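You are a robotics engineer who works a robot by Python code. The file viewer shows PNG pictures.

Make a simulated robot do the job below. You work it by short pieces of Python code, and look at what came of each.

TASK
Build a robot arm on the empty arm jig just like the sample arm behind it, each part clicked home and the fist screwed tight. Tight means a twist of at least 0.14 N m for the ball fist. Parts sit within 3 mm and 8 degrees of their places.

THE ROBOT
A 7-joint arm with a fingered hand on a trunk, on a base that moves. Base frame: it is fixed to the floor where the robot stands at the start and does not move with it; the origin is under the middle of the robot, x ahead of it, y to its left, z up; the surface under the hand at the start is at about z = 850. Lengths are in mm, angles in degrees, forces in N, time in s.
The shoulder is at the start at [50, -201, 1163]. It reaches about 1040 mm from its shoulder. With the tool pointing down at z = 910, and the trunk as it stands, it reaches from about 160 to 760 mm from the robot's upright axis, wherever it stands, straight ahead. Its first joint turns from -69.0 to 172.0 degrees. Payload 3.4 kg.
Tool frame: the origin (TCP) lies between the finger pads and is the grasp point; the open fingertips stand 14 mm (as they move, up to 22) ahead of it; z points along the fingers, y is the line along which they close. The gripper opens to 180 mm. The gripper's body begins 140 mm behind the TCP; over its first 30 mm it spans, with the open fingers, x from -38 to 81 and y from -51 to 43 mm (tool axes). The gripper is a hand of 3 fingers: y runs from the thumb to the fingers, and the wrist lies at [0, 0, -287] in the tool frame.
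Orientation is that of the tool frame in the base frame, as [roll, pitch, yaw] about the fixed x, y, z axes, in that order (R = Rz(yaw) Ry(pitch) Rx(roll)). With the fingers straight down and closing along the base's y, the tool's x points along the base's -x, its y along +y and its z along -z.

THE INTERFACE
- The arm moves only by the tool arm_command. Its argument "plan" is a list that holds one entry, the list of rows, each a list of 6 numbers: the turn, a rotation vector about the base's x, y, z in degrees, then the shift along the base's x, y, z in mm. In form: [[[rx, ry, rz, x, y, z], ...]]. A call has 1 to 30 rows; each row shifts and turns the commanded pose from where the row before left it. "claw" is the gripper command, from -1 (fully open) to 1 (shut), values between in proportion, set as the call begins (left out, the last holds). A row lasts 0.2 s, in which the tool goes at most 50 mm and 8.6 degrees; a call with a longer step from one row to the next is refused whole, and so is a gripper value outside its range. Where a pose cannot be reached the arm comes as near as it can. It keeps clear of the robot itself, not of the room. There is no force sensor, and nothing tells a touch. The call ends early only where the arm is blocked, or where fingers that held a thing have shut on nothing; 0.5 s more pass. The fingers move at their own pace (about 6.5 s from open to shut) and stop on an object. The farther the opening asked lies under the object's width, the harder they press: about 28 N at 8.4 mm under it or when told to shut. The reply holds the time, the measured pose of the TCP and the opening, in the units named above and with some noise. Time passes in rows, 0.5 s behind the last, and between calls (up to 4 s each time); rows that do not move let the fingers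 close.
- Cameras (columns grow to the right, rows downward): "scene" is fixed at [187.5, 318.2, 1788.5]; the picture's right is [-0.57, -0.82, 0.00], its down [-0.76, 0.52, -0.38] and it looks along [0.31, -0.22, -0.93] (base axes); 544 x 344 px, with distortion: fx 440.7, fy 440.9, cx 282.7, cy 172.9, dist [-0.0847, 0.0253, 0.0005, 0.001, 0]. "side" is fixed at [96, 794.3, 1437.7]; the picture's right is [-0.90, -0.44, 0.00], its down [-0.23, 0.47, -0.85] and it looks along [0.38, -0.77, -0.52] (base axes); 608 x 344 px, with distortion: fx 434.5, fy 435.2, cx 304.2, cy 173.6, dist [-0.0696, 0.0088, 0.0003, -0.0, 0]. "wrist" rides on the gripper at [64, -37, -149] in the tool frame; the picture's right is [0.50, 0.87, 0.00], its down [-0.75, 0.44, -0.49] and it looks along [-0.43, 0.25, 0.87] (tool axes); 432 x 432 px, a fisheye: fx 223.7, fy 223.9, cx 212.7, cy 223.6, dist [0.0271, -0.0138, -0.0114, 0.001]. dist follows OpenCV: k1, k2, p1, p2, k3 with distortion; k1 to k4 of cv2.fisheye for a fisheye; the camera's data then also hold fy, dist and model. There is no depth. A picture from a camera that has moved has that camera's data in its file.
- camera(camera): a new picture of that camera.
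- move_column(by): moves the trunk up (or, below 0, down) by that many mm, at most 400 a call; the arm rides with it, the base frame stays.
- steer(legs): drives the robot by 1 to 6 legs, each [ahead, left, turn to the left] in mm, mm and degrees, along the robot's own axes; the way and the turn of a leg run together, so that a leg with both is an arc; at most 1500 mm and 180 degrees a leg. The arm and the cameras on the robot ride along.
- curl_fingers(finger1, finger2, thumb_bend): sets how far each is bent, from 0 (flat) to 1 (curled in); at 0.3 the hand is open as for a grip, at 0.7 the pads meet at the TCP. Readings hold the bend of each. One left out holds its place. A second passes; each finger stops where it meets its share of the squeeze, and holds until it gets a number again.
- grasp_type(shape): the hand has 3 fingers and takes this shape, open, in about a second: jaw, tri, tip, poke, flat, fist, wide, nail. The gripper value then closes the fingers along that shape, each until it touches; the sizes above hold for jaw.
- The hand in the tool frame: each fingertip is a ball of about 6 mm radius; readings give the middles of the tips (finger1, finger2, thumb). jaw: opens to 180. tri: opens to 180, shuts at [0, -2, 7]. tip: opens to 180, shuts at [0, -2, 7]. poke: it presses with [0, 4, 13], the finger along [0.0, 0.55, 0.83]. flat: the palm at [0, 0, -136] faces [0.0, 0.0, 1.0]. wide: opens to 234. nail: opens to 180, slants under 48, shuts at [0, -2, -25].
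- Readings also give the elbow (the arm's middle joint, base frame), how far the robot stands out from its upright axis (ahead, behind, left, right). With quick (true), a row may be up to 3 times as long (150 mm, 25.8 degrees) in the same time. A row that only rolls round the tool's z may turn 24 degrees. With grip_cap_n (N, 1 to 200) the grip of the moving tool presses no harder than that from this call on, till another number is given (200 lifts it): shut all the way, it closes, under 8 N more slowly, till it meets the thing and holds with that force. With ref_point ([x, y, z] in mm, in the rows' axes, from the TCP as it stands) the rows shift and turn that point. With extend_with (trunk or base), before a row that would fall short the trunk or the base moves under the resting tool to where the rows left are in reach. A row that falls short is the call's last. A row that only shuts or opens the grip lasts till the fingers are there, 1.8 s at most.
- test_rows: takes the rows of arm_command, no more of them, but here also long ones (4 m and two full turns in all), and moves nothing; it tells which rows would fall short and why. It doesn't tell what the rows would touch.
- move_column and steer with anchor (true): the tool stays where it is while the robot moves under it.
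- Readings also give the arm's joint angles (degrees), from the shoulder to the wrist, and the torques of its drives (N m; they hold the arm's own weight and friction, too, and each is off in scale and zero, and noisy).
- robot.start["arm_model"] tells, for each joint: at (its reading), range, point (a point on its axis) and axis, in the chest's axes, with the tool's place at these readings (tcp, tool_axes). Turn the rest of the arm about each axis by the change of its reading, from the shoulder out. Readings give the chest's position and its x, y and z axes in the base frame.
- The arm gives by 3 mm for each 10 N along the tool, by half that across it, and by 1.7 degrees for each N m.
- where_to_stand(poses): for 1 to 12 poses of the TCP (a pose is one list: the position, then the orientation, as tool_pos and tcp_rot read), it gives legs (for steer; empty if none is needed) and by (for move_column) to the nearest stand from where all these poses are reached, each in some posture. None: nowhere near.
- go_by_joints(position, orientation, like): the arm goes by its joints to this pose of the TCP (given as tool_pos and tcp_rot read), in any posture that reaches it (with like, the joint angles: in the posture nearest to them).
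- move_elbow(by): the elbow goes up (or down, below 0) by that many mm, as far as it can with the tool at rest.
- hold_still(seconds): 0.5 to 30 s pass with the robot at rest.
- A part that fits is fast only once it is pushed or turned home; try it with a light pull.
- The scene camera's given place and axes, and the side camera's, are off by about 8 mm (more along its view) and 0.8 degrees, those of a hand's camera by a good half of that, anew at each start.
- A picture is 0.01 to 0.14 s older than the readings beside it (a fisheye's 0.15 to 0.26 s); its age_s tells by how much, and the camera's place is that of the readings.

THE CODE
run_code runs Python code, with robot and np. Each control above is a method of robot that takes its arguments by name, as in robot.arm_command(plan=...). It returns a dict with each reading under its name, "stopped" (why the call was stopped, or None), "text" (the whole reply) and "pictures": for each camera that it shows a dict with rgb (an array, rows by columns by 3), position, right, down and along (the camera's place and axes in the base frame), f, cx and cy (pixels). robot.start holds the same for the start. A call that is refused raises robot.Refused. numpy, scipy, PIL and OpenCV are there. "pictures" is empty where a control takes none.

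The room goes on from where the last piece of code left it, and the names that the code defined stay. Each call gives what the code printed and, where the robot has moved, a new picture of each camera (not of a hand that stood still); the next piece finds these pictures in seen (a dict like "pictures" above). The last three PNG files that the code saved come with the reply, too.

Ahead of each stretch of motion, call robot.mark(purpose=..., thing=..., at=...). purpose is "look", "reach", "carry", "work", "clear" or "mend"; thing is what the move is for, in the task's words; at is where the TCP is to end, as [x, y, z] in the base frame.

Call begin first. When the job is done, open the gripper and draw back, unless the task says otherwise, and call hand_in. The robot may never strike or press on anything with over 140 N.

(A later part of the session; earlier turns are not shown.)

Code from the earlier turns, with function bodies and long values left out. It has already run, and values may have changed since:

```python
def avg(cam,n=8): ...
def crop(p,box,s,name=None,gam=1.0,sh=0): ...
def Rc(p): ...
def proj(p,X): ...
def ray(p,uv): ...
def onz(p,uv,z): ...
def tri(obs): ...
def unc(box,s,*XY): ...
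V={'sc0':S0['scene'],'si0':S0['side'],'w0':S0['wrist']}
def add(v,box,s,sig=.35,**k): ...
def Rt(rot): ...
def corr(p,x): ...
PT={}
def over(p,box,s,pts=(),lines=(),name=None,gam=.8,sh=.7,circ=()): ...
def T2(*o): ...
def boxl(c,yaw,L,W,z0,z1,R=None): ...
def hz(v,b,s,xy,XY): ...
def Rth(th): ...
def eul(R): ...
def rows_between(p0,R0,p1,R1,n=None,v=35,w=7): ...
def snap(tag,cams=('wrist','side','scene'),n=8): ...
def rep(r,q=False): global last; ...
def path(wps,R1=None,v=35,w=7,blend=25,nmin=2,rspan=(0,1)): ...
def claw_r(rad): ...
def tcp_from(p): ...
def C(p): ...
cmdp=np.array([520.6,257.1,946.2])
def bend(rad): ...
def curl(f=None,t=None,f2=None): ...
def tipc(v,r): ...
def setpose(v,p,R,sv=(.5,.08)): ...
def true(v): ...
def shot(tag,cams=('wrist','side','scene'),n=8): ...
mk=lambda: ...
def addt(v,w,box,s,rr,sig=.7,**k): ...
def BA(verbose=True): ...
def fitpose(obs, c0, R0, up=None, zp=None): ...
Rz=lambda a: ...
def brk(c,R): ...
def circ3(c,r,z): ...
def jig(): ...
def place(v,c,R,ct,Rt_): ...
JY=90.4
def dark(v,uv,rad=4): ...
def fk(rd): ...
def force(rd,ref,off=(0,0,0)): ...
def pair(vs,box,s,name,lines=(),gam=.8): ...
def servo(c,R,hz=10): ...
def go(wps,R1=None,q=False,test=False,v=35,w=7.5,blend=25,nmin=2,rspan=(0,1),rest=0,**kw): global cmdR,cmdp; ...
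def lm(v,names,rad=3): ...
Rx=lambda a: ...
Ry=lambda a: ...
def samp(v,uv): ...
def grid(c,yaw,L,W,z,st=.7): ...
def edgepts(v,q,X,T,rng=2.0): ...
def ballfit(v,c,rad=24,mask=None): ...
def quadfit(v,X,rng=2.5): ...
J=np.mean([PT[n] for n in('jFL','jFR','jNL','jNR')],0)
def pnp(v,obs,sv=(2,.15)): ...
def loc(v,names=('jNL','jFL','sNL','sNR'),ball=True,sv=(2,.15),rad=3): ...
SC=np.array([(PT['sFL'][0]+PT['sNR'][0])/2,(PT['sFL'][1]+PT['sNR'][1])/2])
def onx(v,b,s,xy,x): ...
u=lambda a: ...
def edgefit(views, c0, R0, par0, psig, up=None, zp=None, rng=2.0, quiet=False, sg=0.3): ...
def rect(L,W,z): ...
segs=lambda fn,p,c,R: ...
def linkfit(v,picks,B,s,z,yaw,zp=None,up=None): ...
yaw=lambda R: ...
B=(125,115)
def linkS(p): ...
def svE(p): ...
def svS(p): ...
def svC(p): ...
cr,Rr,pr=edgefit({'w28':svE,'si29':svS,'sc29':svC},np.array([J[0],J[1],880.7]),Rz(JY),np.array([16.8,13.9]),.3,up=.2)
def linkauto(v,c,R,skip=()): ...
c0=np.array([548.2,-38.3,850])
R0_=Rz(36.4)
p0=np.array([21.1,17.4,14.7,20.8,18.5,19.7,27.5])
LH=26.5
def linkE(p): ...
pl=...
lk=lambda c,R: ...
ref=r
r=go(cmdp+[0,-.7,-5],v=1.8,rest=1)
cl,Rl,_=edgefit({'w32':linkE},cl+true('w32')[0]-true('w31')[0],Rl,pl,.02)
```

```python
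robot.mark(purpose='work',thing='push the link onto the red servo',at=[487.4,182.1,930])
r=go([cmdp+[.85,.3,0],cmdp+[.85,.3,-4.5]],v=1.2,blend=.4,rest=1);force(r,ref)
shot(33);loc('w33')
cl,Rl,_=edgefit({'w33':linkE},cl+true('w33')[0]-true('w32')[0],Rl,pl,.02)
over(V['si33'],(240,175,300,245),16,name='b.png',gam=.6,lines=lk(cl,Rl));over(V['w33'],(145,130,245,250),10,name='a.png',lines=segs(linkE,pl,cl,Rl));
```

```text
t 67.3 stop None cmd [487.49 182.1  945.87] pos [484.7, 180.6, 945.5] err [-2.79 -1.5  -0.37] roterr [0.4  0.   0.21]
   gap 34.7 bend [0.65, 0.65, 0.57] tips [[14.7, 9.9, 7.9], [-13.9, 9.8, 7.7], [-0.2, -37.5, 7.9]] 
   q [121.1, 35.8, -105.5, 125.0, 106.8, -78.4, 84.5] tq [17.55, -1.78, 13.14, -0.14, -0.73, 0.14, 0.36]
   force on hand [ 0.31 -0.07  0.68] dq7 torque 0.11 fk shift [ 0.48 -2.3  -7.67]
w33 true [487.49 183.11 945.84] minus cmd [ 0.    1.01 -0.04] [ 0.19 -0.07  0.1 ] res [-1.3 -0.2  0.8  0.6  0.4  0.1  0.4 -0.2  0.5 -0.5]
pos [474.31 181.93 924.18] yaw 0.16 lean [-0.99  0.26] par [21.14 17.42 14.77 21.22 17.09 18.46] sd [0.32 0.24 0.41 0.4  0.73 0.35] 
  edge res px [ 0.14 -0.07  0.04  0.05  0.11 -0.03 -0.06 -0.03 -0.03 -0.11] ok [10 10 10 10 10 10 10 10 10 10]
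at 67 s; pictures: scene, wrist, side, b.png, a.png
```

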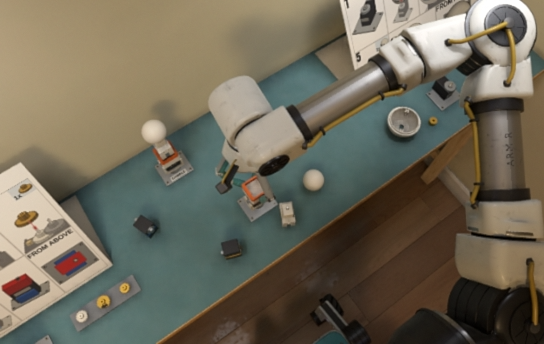

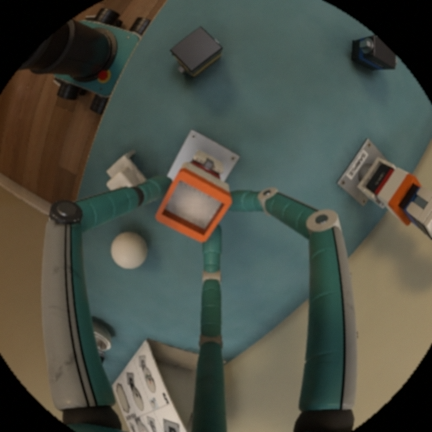

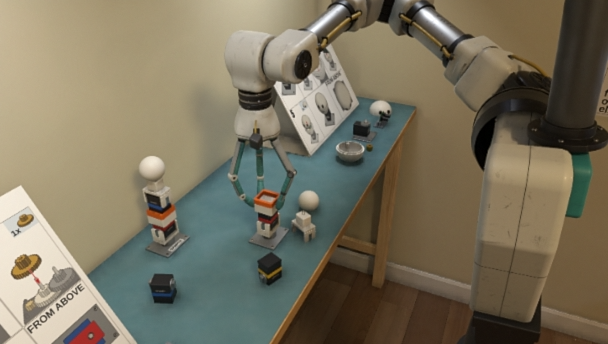

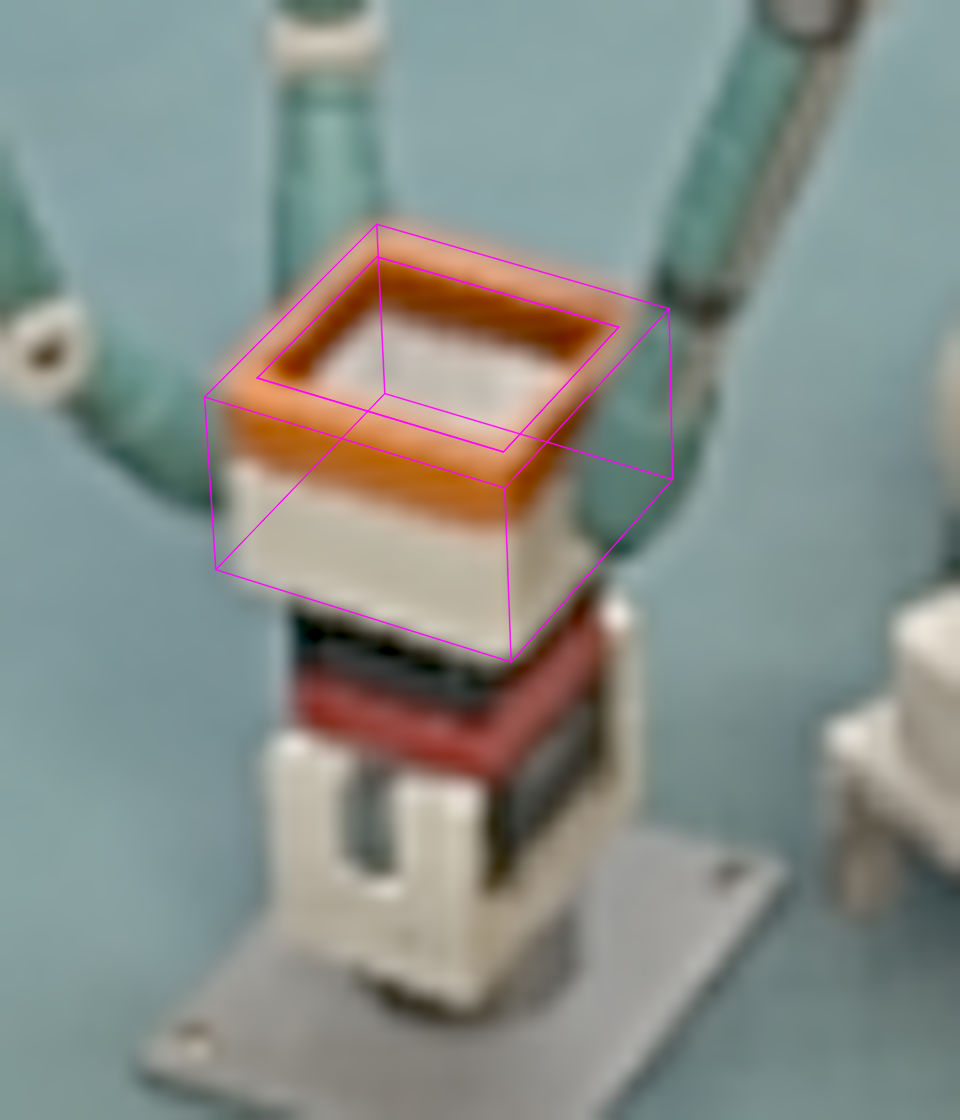

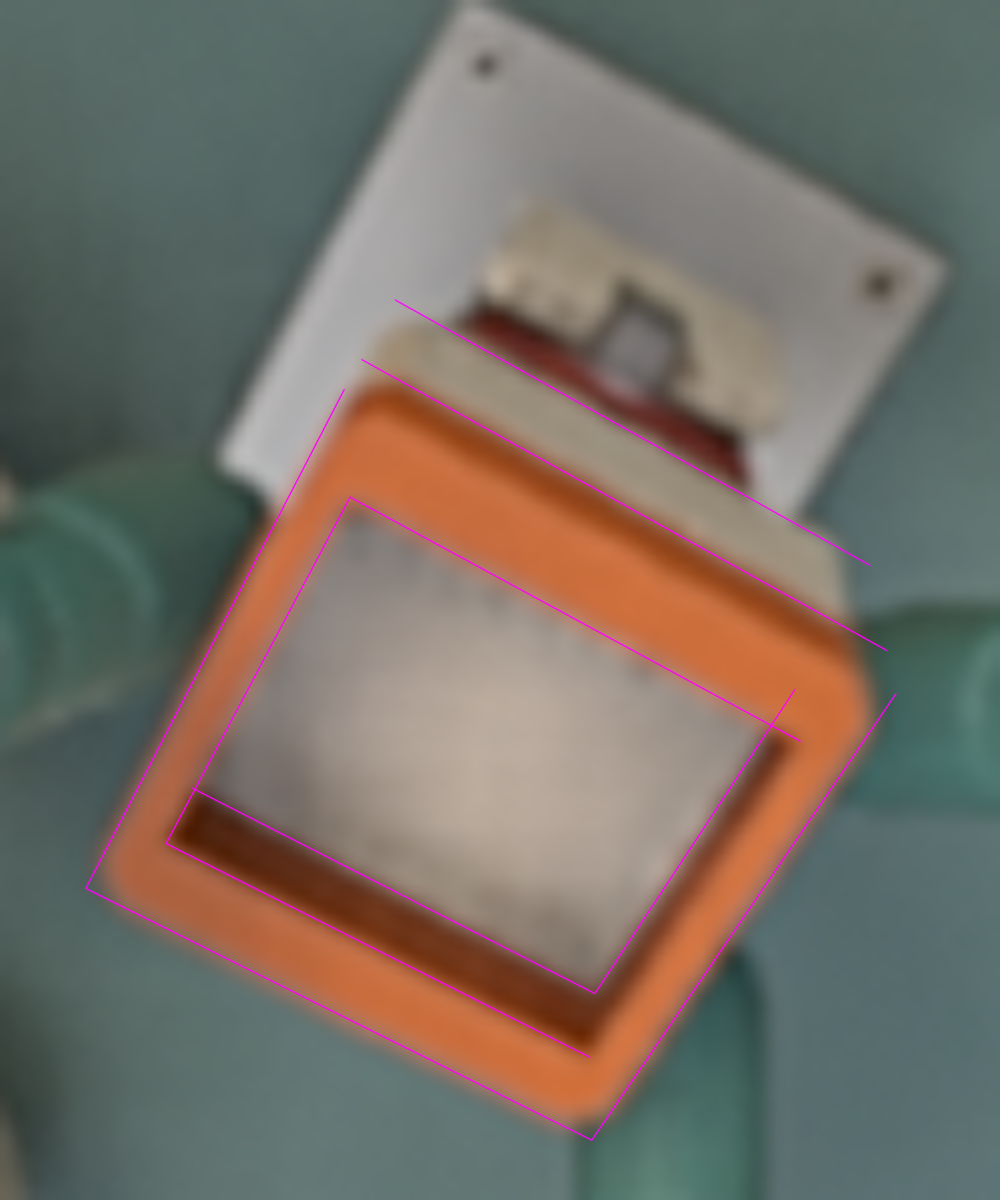

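```python
r=go(cmdp+[0,.4,-4.5],v=1.8);F=force(r,ref)
if F[2]<4:
    r=go(cmdp+[0,0,-11.5],v=2.2,rest=1);F=force(r,ref)
shot(34);loc('w34',sv=(6,.3),rad=4)
cl,Rl,_=edgefit({'w34':linkE},cl+true('w34')[0]-true('w33')[0],Rl,pl,.02)
over(V['si34'],(240,175,300,245),16,name='b.png',gam=.6,lines=lk(cl,Rl));over(V['w34'],(145,130,245,250),10,name='a.png',lines=segs(linkE,pl,cl,Rl));
over(V['si34'],(135,190,195,260),16,name='c.png',gam=.6,lines=lk(np.r_[SC,cl[2]],Rl));
```

```text
t 68.2 stop None cmd [487.49 182.5  941.37] pos [485.3, 181.0, 941.8] err [-2.19 -1.5   0.43] roterr [0.3  0.   0.21]
   gap 34.7 bend [0.65, 0.65, 0.57] tips [[14.7, 9.9, 7.9], [-13.9, 9.8, 7.7], [-0.2, -37.5, 7.9]] 
   q [120.7, 35.7, -105.7, 125.1, 106.2, -78.2, 84.7] tq [17.43, -2.96, 13.5, -0.09, -0.68, 0.52, 0.39]
   force on hand [ 0.4  -1.51  0.93] dq7 torque 0.14 fk shift [  0.81  -1.93 -11.5 ]
t 70.1 stop None cmd [487.49 182.5  929.87] pos [484.1, 182.0, 933.3] err [-3.39 -0.5   3.43] roterr [0.4  0.   0.21]
   gap 34.6 bend [0.65, 0.65, 0.57] tips [[13.2, 10.0, 8.9], [-14.7, 10.4, 6.5], [-0.2, -37.5, 7.9]] 
   q [119.8, 35.7, -106.2, 125.3, 105.1, -77.6, 85.0] tq [14.01, -3.51, 11.42, 1.4, 0.47, 0.63, 0.34]
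   force on hand [ 2.99 -2.11  6.94] dq7 torque 0.09 fk shift [  0.96  -1.65 -20.43]
w34 true [487.67 182.85 932.83] minus cmd [0.19 0.36 2.95] [ 0.24 -0.08  0.13] res [-0.3 -0.9 -0.   1.2  0.2 -0.1  0.1 -0.8  0.3 -0.1]
pos [474.75 181.42 911.69] yaw 0.27 lean [-0.99  0.04] par [21.14 17.42 14.77 21.22 17.09 18.46] sd [0.32 0.25 0.41 0.4  0.73 0.36] 
  edge res px [ 0.04 -0.08  0.02  0.04  0.12  0.01 -0.   -0.05 -0.01 -0.06] ok [ 9 10 10 10 10 10 10 10 10 10]
at 70 s; pictures: scene, wrist, side, b.png, a.png, c.png
```

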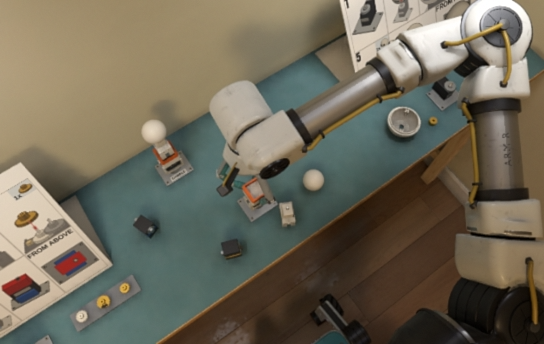

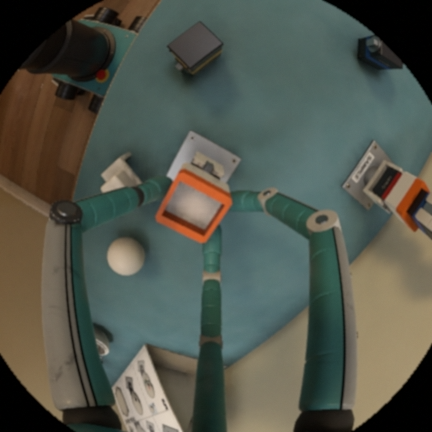

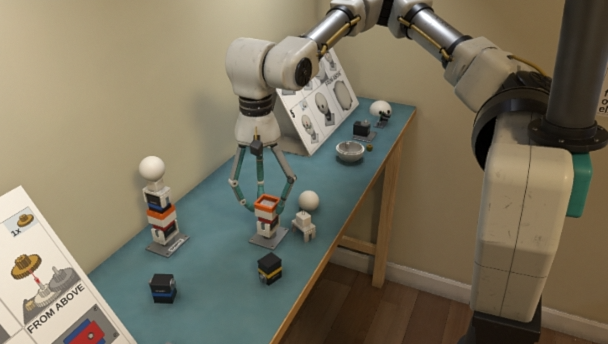

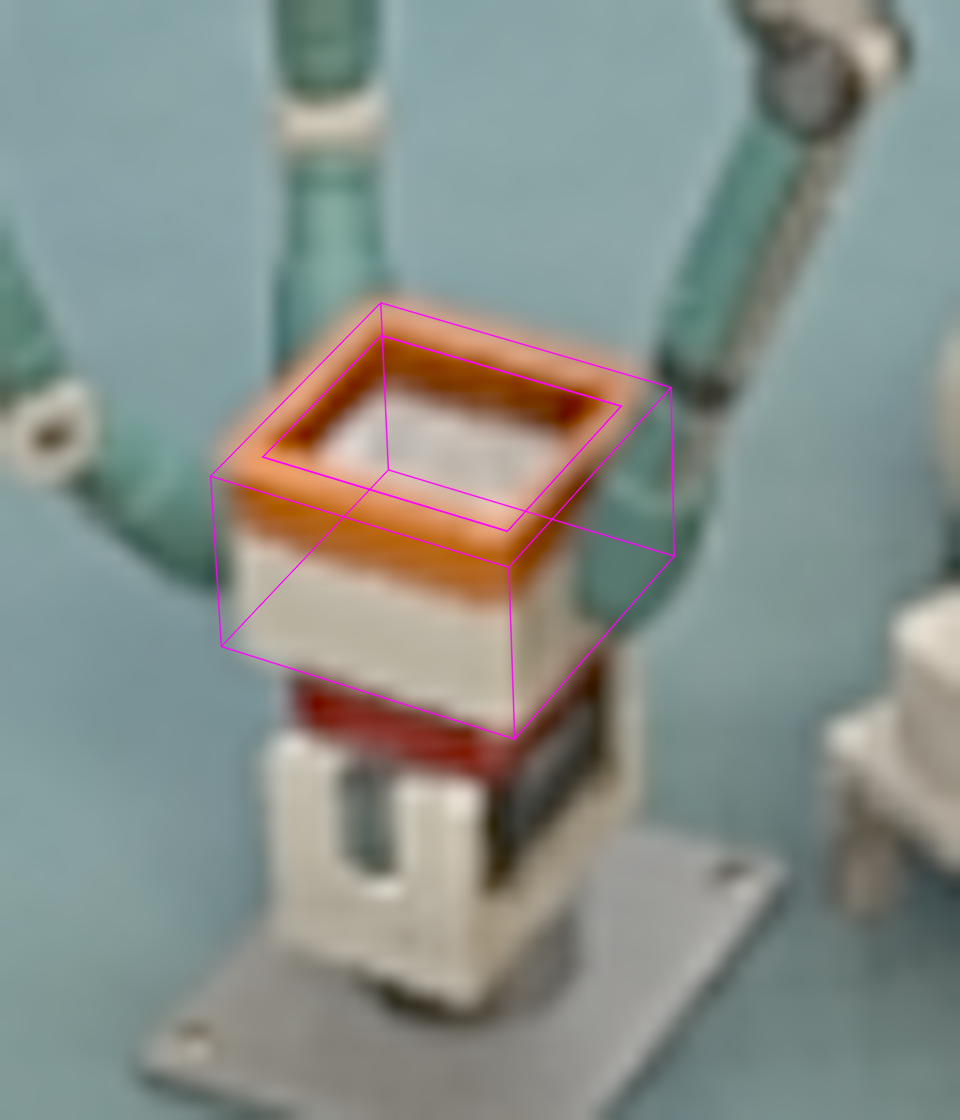

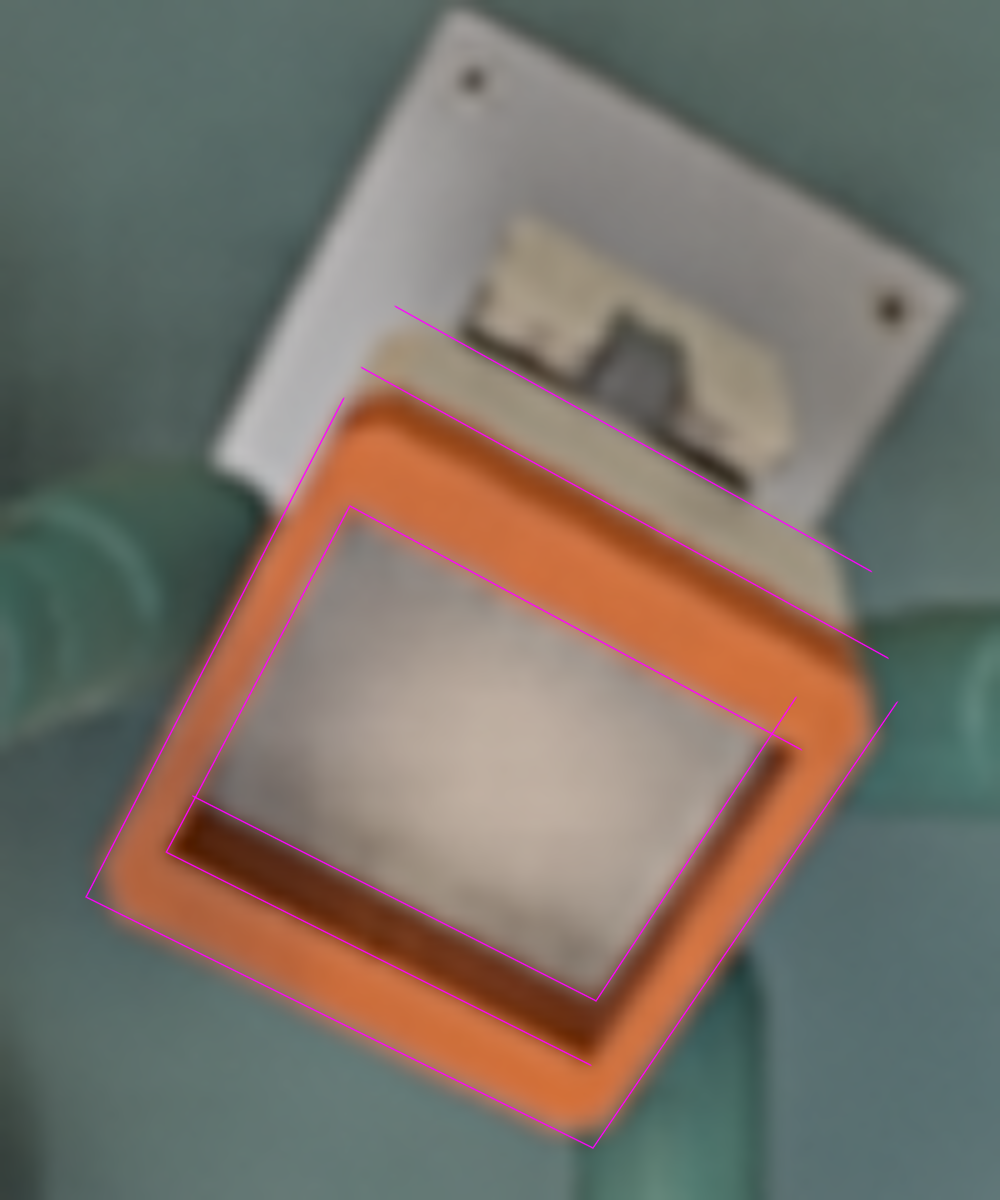

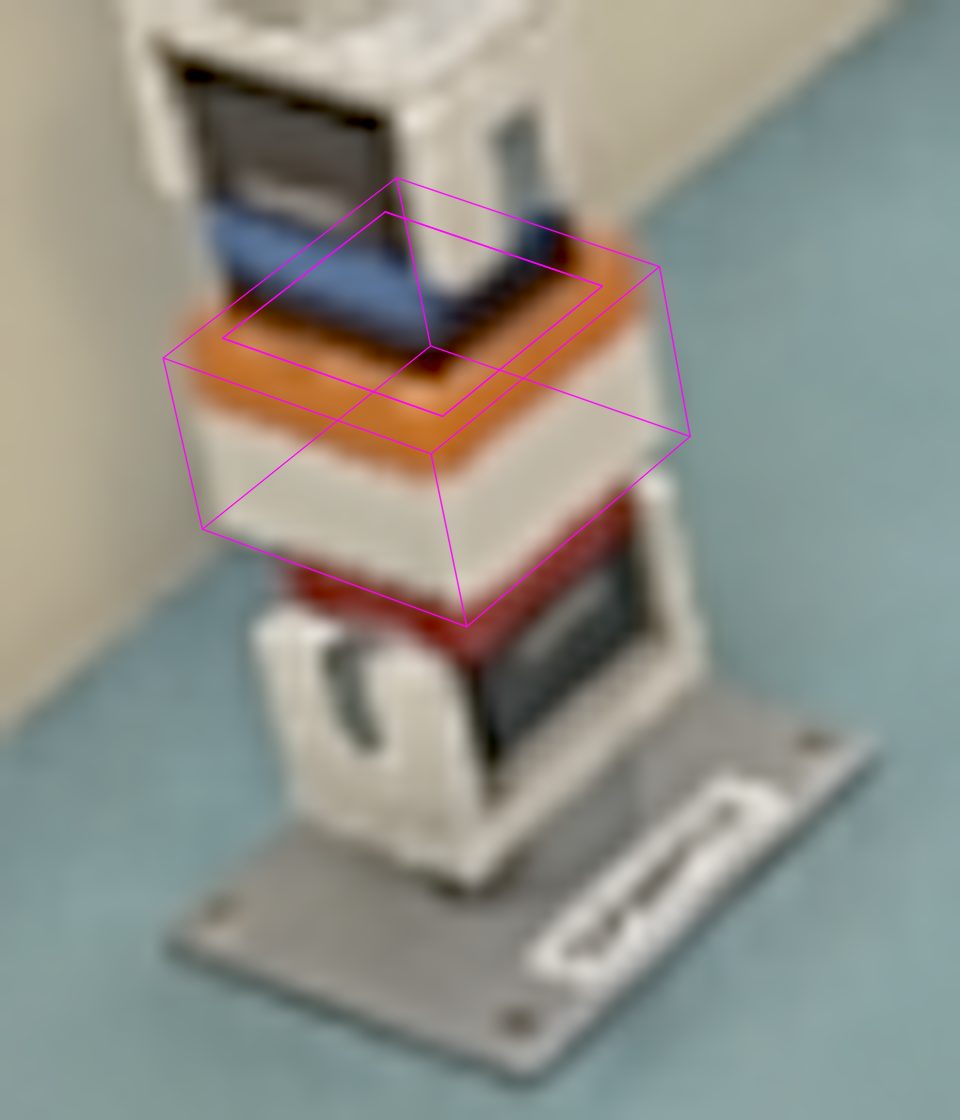

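```python
robot.mark(purpose='work',thing='press the link home and check with a light pull',at=[487.7,182.4,937])
r=go(cmdp+[.3,-.2,-5.5],v=2.2);force(r,ref)
shot(35);loc('w35',sv=(8,.3),rad=5)
r=go([cmdp[0],cmdp[1],937.2],v=4,rest=1);force(r,ref)
shot(36);loc('w36',sv=(4,.3))
pair(['si35','si36'],(240,185,295,245),14,'b.png',lk(cl,Rl),gam=.6)
```

```text
t 71.1 stop None cmd [487.79 182.3  924.37] pos [484.7, 180.4, 931.7] err [-3.09 -1.9   7.33] roterr [0.3  0.2  0.51]
   gap 34.4 bend [0.66, 0.65, 0.57] tips [[13.0, 10.4, 7.2], [-13.2, 9.8, 6.6], [-0.2, -37.5, 7.9]] 
   q [119.5, 35.5, -106.2, 124.9, 105.0, -77.7, 84.7] tq [9.94, -3.87, 8.65, 1.77, 0.56, 1.26, 0.38]
   force on hand [ 0.87 -4.1  17.09] dq7 torque 0.13 fk shift [  2.86  -1.25 -21.4 ]
w35 true [487.99 183.32 931.98] minus cmd [0.21 1.03 7.6 ] [ 0.25 -0.17  0.26] res [ 0.1 -0.3 -0.4  0.5  0.7  0.2  0.4 -1.   0.2 -0.1]
t 72.6 stop None cmd [487.79 182.3  937.2 ] pos [485.7, 180.4, 934.4] err [-2.09 -1.9  -2.8 ] roterr [0.2  0.2  0.41]
   gap 34.7 bend [0.65, 0.65, 0.57] tips [[13.2, 10.1, 8.0], [-14.2, 9.5, 7.9], [-0.2, -37.5, 7.9]] 
   q [119.9, 35.8, -105.8, 125.5, 105.3, -78.0, 85.1] tq [19.24, -2.39, 14.81, 1.3, 0.27, 0.38, 0.39]
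   force on hand [ 5.11 -1.19 -4.81] dq7 torque 0.14 fk shift [ -0.75  -1.89 -18.42]
w36 true [487.69 182.85 933.56] minus cmd [-0.1   0.56 -3.64] [ 0.2  -0.01  0.17] res [-0.4  0.1  0.3 -0.   0.   0.4  0.1 -0.3  0.1 -0.1]
at 73 s; pictures: scene, wrist, side, b.png
```

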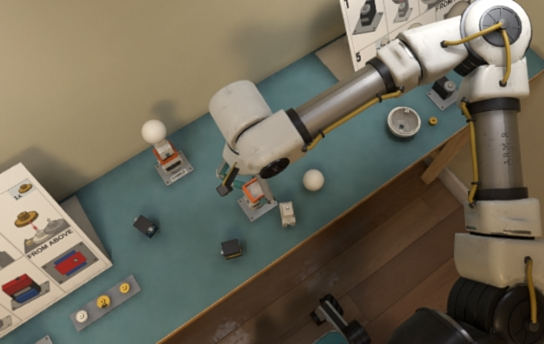

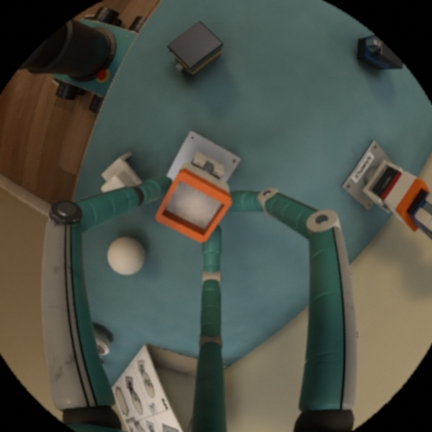

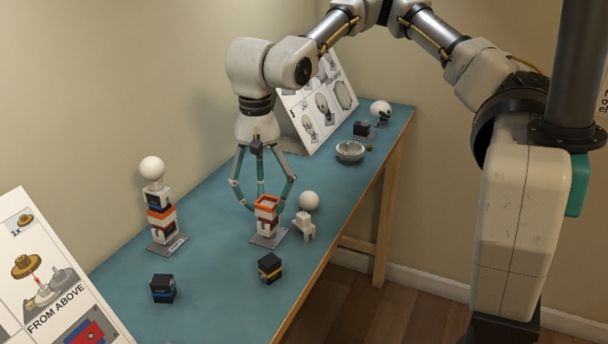

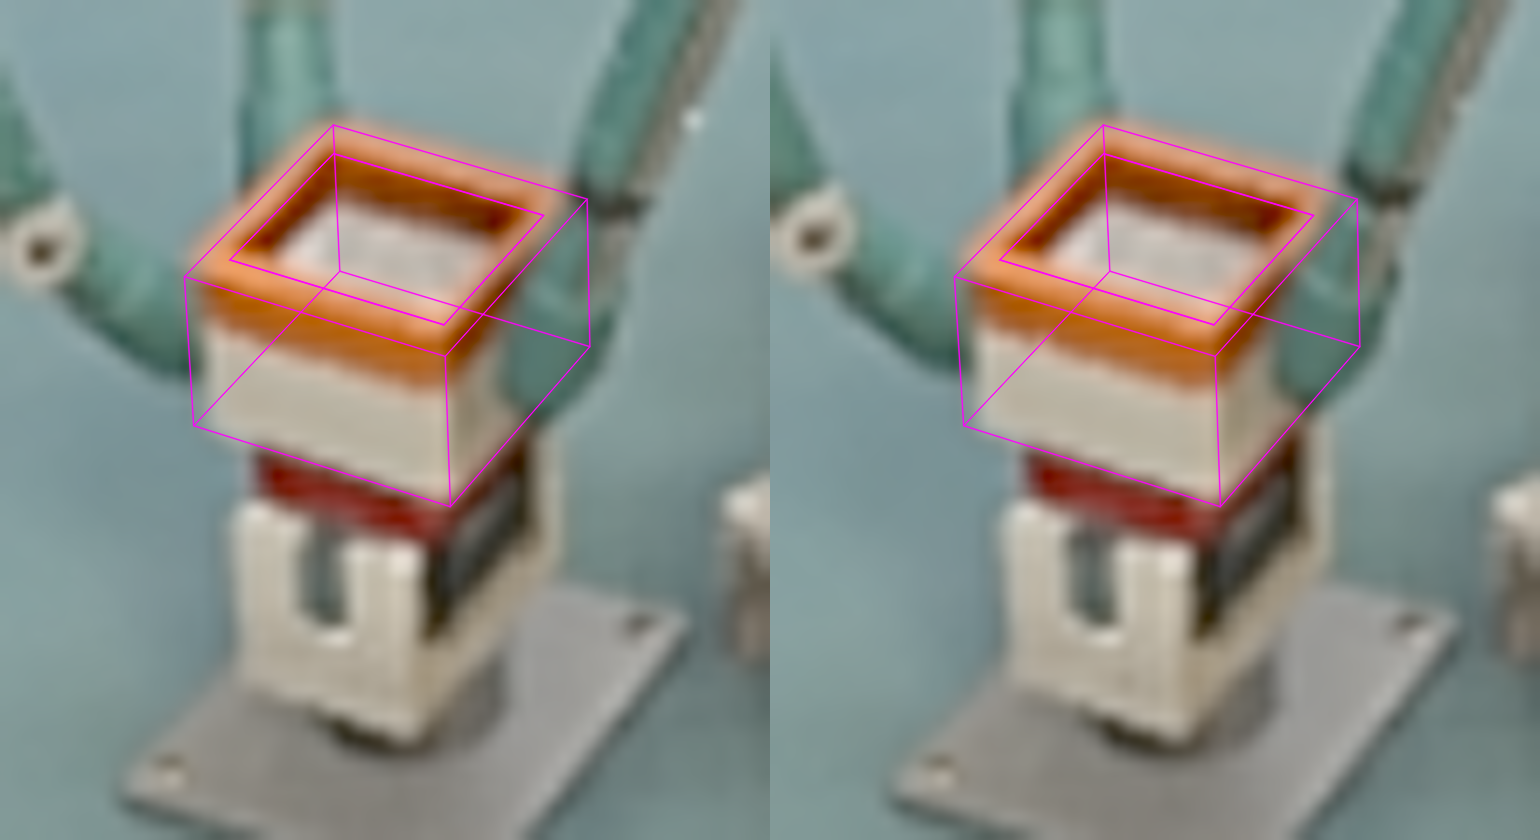

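```python
robot.mark(purpose='clear',thing='link',at=[487.8,182.3,937])
r=curl(36,54)
shot(37);loc('w37')
cl,Rl,_=edgefit({'w37':linkE},cl,Rl,pl,.02)
X=np.array([PT['b'+n] for n in('FL','FR','NL','NR')]);cB=X.mean(0);print(cB)
p=cB+15*u(114.5);p[2]=919
robot.mark(purpose='reach',thing='blue servo',at=[p[0],p[1],886])
W=[[487.8,182.3,980],[500,330,975],[p[0],p[1],950],p]
go(W,Rth(114.5),v=30,blend=25,rspan=(.08,.85),test=True)
r=go(W,Rth(114.5),v=30,w=8.3,blend=25,rspan=(.08,.85),rest=1)
shot(38)
over(V['w38'],(130,130,270,250),11,name='a.png',pts=mk(),gam=.6,circ=tipc('w38',r));
```

```text
t 73.7 stop None cmd [487.79 182.3  937.2 ] pos [483.8, 181.7, 936.0] err [-3.99 -0.6  -1.2 ] roterr [0.3  0.1  0.31]
   gap 68.0 bend [0.56, 0.56, 0.48] tips [[33.2, 18.7, 6.8], [-33.6, 18.1, 6.1], [-0.4, -56.7, 6.4]] 
   q [120.0, 35.9, -105.7, 125.5, 105.5, -78.0, 85.1] tq [17.65, -2.06, 13.36, -0.63, -0.76, 0.06, 0.28]
w37 true [486.11 183.38 935.99] minus cmd [-1.68  1.08 -1.21] [ 0.16 -0.03  0.11] res [-0.6  0.3  0.2 -0.2  0.7  0.2  0.4 -0.2  0.3 -0.3]
pos [474.87 181.35 911.53] yaw 0.38 lean [-0.96 -0.1 ] par [21.14 17.42 14.77 21.22 17.08 18.46] sd [0.33 0.25 0.43 0.41 0.73 0.35] 
  edge res px [-0.07 -0.08  0.03 -0.   -0.    0.04  0.1  -0.04 -0.01  0.05] ok [10 10 10 10 10 10 10 10 10 10]
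[556.71 412.86 895.99]
every row is in reach
fingertips at the last pose, as now bent (base frame): [[509.0, 429.0, 912.0], [569.0, 457.0, 912.0], [571.0, 374.0, 912.0]]
t 78.3 stop None cmd [550.49 426.51 919.  ] pos [546.6, 424.4, 920.3] err [-3.89 -2.11  1.3 ] roterr [ 0.09  0.04 -0.1 ]
   gap 67.6 bend [0.56, 0.56, 0.48] tips [[33.2, 18.7, 6.8], [-32.3, 18.8, 7.6], [0.1, -55.9, 7.8]] 
   q [105.8, 0.3, -94.4, 88.5, 99.9, -85.9, -26.6] tq [21.68, 1.15, 13.99, 0.84, -0.85, 0.13, 0.36]
at 78 s; pictures: scene, wrist, side, a.png
```

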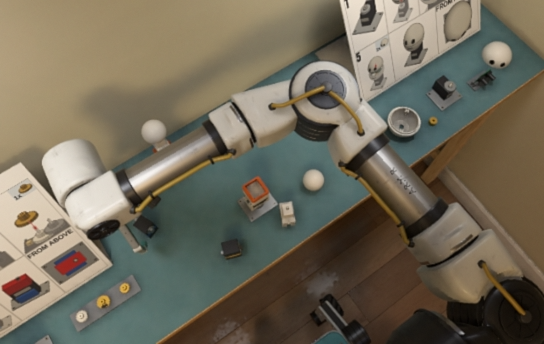

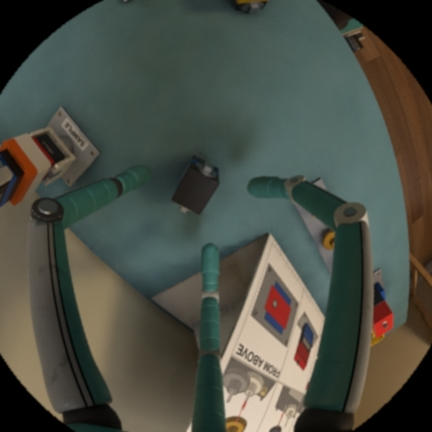

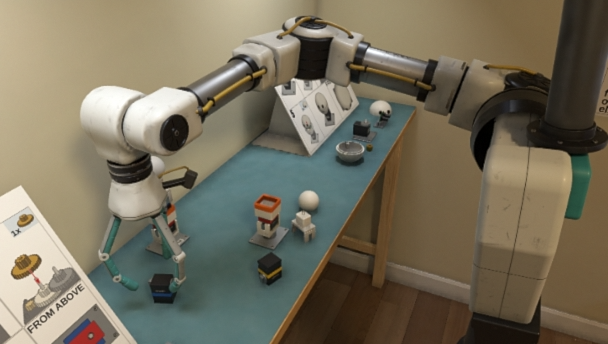

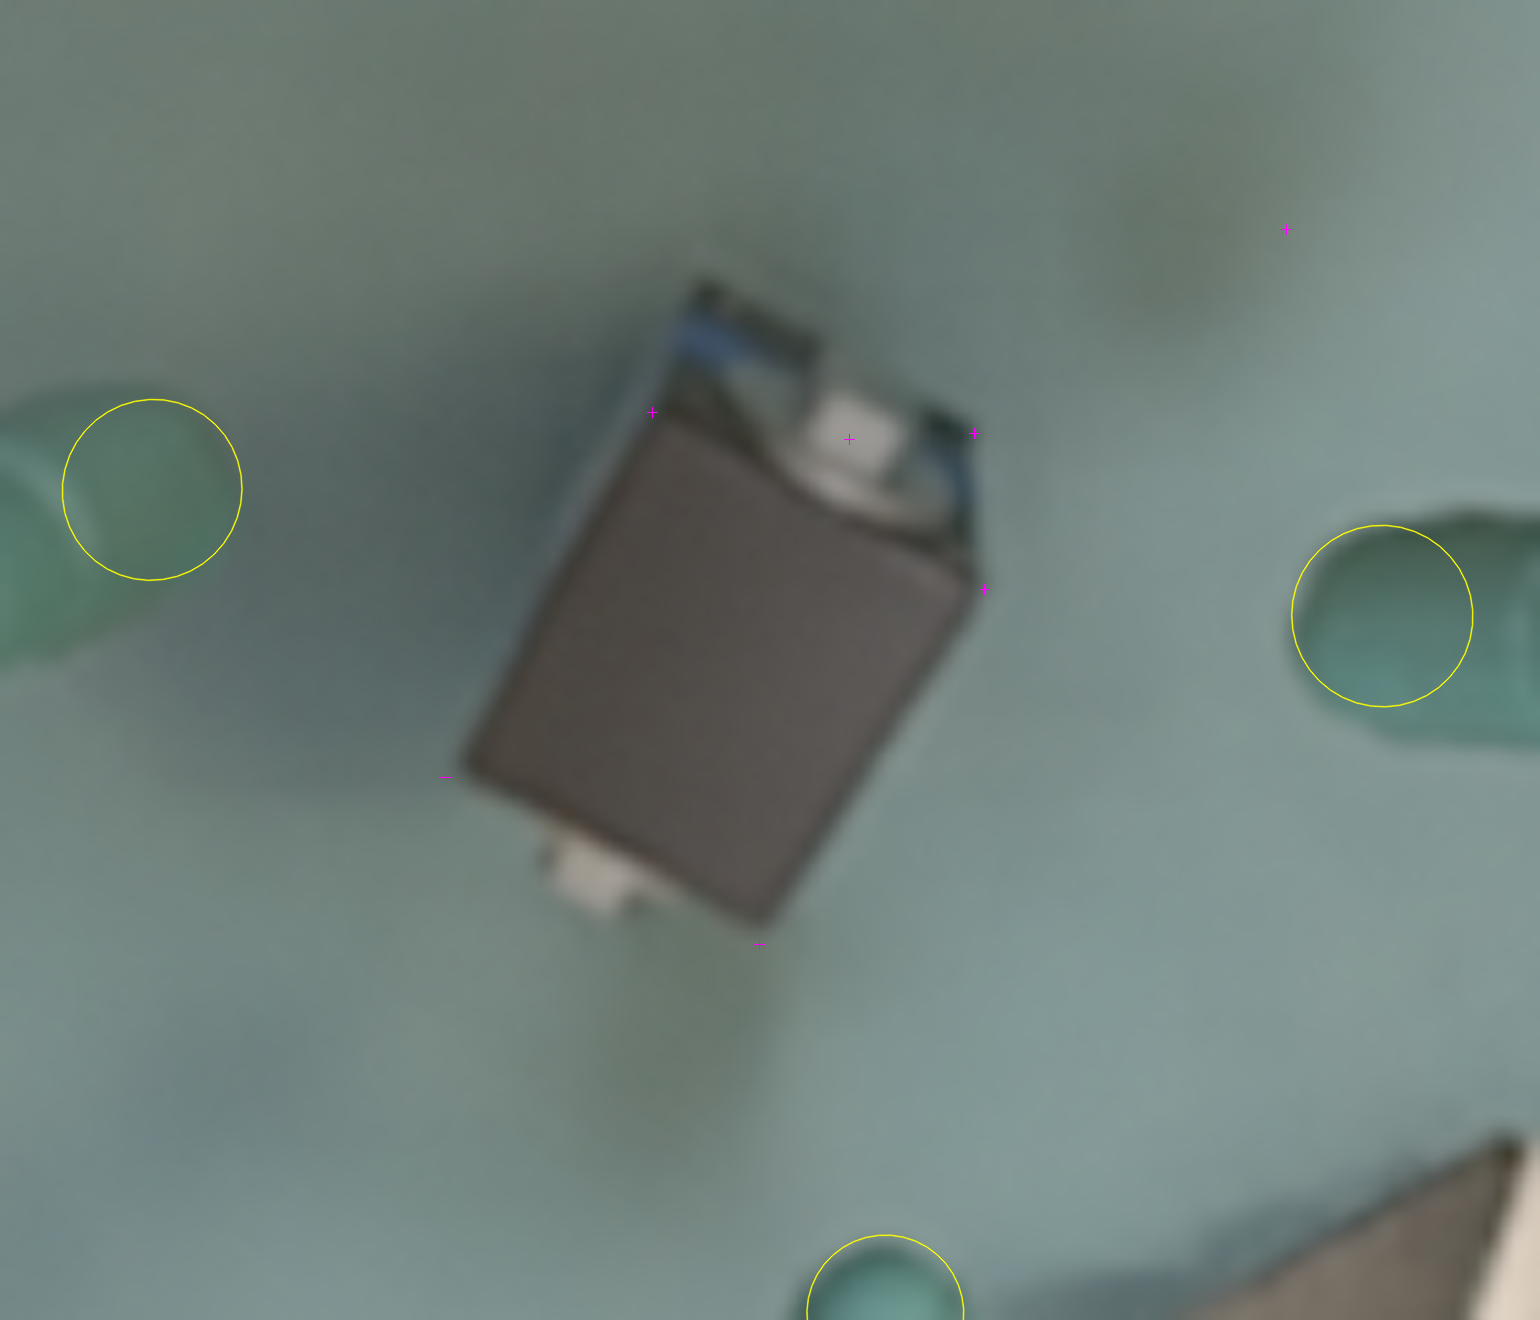

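```python
q=C(V['w38']);a,b=true('w38');B=(130,130)
X=onz(q,unc(B,11,(658,403),(986,590),(762,938),(452,772)),895.5);print((X-a)@b,(X.mean(0)-a)@b);Xr=onz(q,unc(B,11,(855,432),(592,875)),891.3);print((Xr-a)@b)
e=(X.mean(0)-a)@b;d=b@[e[0],e[1]+14.5,0]
r=go([cmdp[0]+d[0],cmdp[1]+d[1],886.5],v=6)
r=curl(10,39)
shot(39)
r=curl(9,20)
shot(40)
pair(['w39','w40'],(155,150,240,245),9,'a.png',gam=.55);over(V['si40'],(125,250,205,320),14,name='b.png',gam=.6);
```

```text
[[ 16.99 -28.26  23.5 ]
 [ 16.52  -1.16  23.5 ]
 [-16.36  -1.47  23.5 ]
 [-15.78 -28.48  23.5 ]] [  0.34 -14.85  23.5 ]
[[ 20.96 -14.69  27.7 ]
 [-20.21 -14.82  27.7 ]]
t 80.3 stop None cmd [550.32 426.06 886.5 ] pos [546.3, 424.6, 886.3] err [-4.02 -1.46 -0.2 ] roterr [ 0.   0.  -0.1]
   gap 67.6 bend [0.56, 0.56, 0.48] tips [[33.2, 18.7, 6.8], [-32.3, 18.8, 7.6], [-0.1, -55.8, 7.4]] 
   q [103.4, 0.2, -96.9, 89.1, 97.6, -83.2, -26.1] tq [21.77, 0.94, 14.03, 0.96, -0.8, 0.12, 0.37]
t 81.2 stop None cmd [550.32 426.06 886.5 ] pos [546.6, 424.6, 886.2] err [-3.72 -1.46 -0.3 ] roterr [ 0.   0.  -0.1]
   gap 32.3 bend [0.68, 0.68, 0.55] tips [[9.4, 6.6, 8.0], [-10.5, 6.2, 6.6], [-0.2, -40.7, 7.4]] 
   q [103.4, 0.2, -96.9, 89.1, 97.6, -83.2, -26.1] tq [22.09, 0.55, 14.16, 0.85, -0.8, -0.03, 0.31]
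t 82.4 stop None cmd [550.32 426.06 886.5 ] pos [546.5, 424.8, 886.5] err [-3.82 -1.26  0.  ] roterr [ 0.04 -0.09 -0.1 ]
   gap 21.9 bend [0.67, 0.67, 0.62] tips [[10.3, 8.2, 7.4], [-8.8, 8.6, 7.7], [0.0, -26.7, 8.9]] 
   q [103.5, 0.2, -96.9, 89.1, 97.6, -83.2, -26.1] tq [21.62, 0.11, 13.75, 0.86, -0.71, -0.1, 0.32]
at 82 s; pictures: scene, wrist, side, a.png, b.png
```

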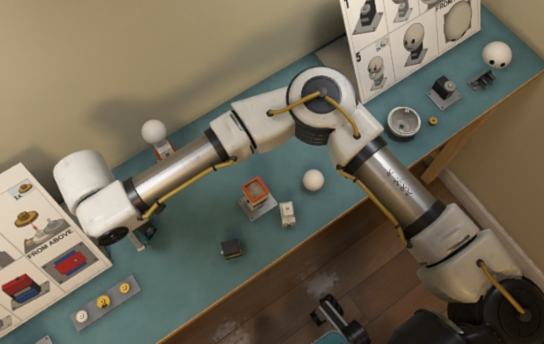

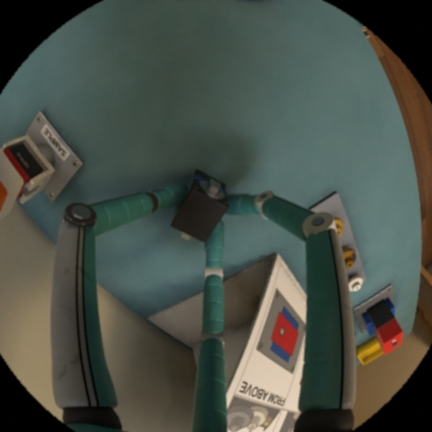

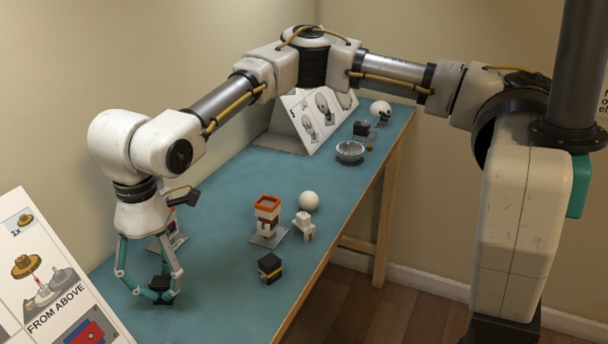

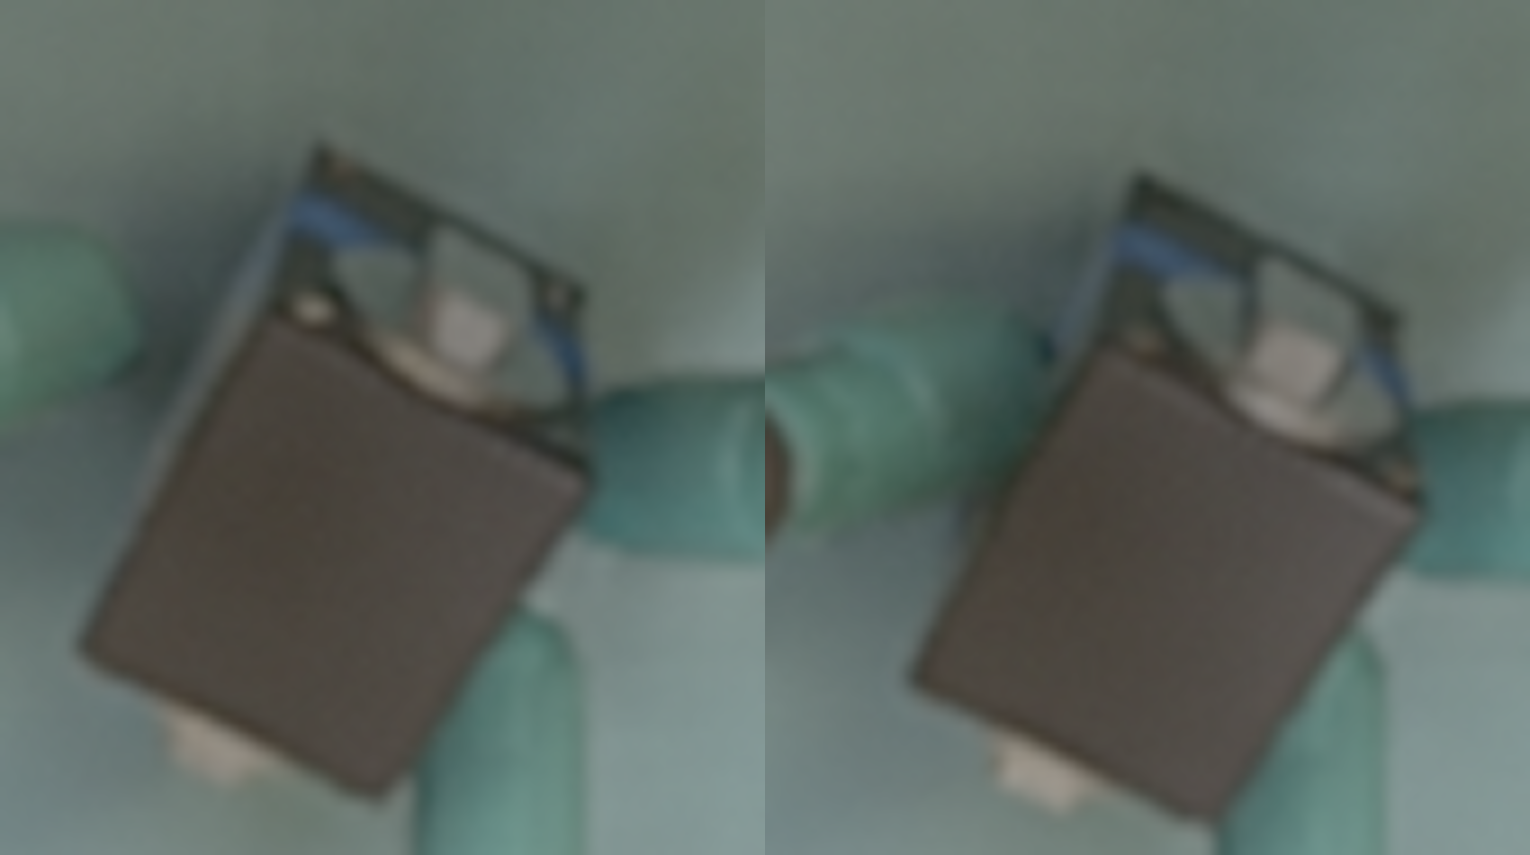

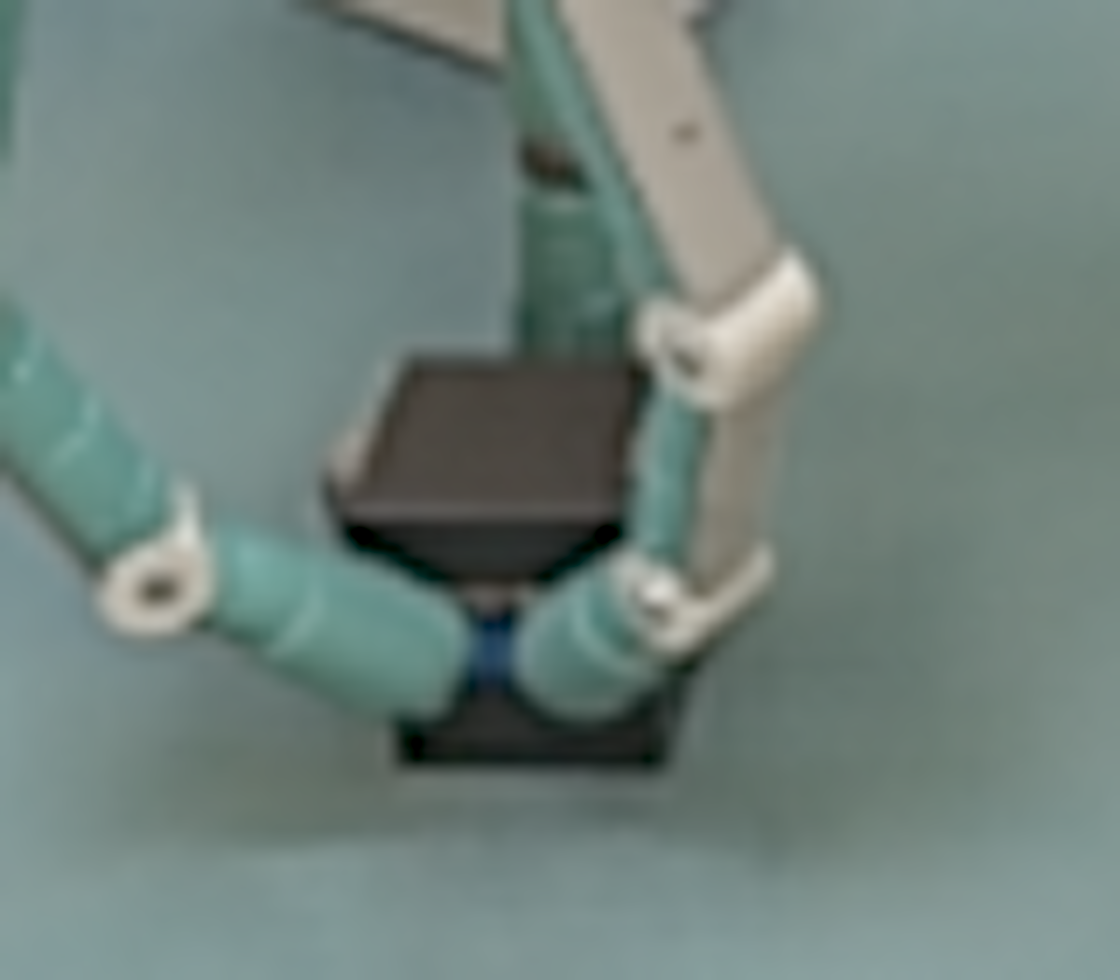

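```python
MBl=np.array([[-16.5,-13.6,44.3],[-16.5,13.6,44.3],[16.5,13.6,44.3],[16.5,-13.6,44.3],[-16.5,-13.6,0],[-16.5,13.6,0],[-20.6,0,40.1]]);B=(155,150)
fitpose([('w39',MBl,unc(B,9,(272,300),(598,478),(382,804),(70,652),(320,139),(587,285),(466,327)),.4)],[556,413,851],Rz(24.5))
cs,Rs=fitpose([('w40',MBl,unc((70,150),9,(1103,333),(1428,505),(1212,830),(903,684),(1141,166),(1405,312),(1296,360)),.4)],[556,413,851],Rz(24.5))
p,R=place('w40',cs,Rz(yaw(Rs)),[J[0],J[1],951],Rz(JY-90));print(p)
robot.mark(purpose='carry',thing='blue servo into the link',at=[p[0],p[1],p[2]-21])
r=go([[cmdp[0],cmdp[1]-3,950],[p[0]+12,p[1]+60,1012],[p[0],p[1],1012],p],R,v=25,blend=35,rspan=(.15,.85),rest=1)
shot(41)
loc('w41',('jNL','jNR'))
over(V['w41'],(125,115,265,255),10,pts=mk(),name='a.png',gam=.6);over(V['si41'],(235,155,305,235),14,name='b.png',gam=.6);
```

```text
pos [556.96 413.82 853.37] yaw 24.02 lean(top toward x,y) [ 0.11 -0.03] sd [0.37 0.36 0.79 0.41 0.44 0.38] 
 res [-0.8 -0.   0.3  0.5 -0.6  0.4  0.8  0.2  1.4  0.2 -1.5 -0.4  0.3 -0.8]
pos [554.33 419.08 853.24] yaw 24.82 lean(top toward x,y) [ 0.27 -0.44] sd [0.35 0.38 0.8  0.42 0.42 0.38] 
 res [-0.5  0.1  0.2  0.9 -0.4  0.5  0.6 -0.1  1.   0.6 -1.2 -0.8  0.2 -1.4]
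[473.41 190.49 984.26]
t 86.2 stop None cmd [473.41 190.49 984.26] pos [470.0, 189.8, 982.3] err [-3.41 -0.69 -1.96] roterr [-0.2  -0.    0.42]
   gap 21.9 bend [0.67, 0.68, 0.62] tips [[9.7, 6.4, 6.5], [-8.8, 8.6, 7.7], [0.5, -28.1, 8.7]] 
   q [114.9, 36.4, -92.2, 125.5, 107.9, -89.0, -1.6] tq [17.56, -1.41, 13.36, -0.55, -0.88, -0.02, 0.27]
w41 true [472.24 189.48 982.91] minus cmd [-1.17 -1.01 -1.35] [-0.02  0.04  0.09] res [ 0.4 -0.2 -0.5 -0.1  0.2  0.2]
at 86 s; pictures: scene, wrist, side, a.png, b.png
```

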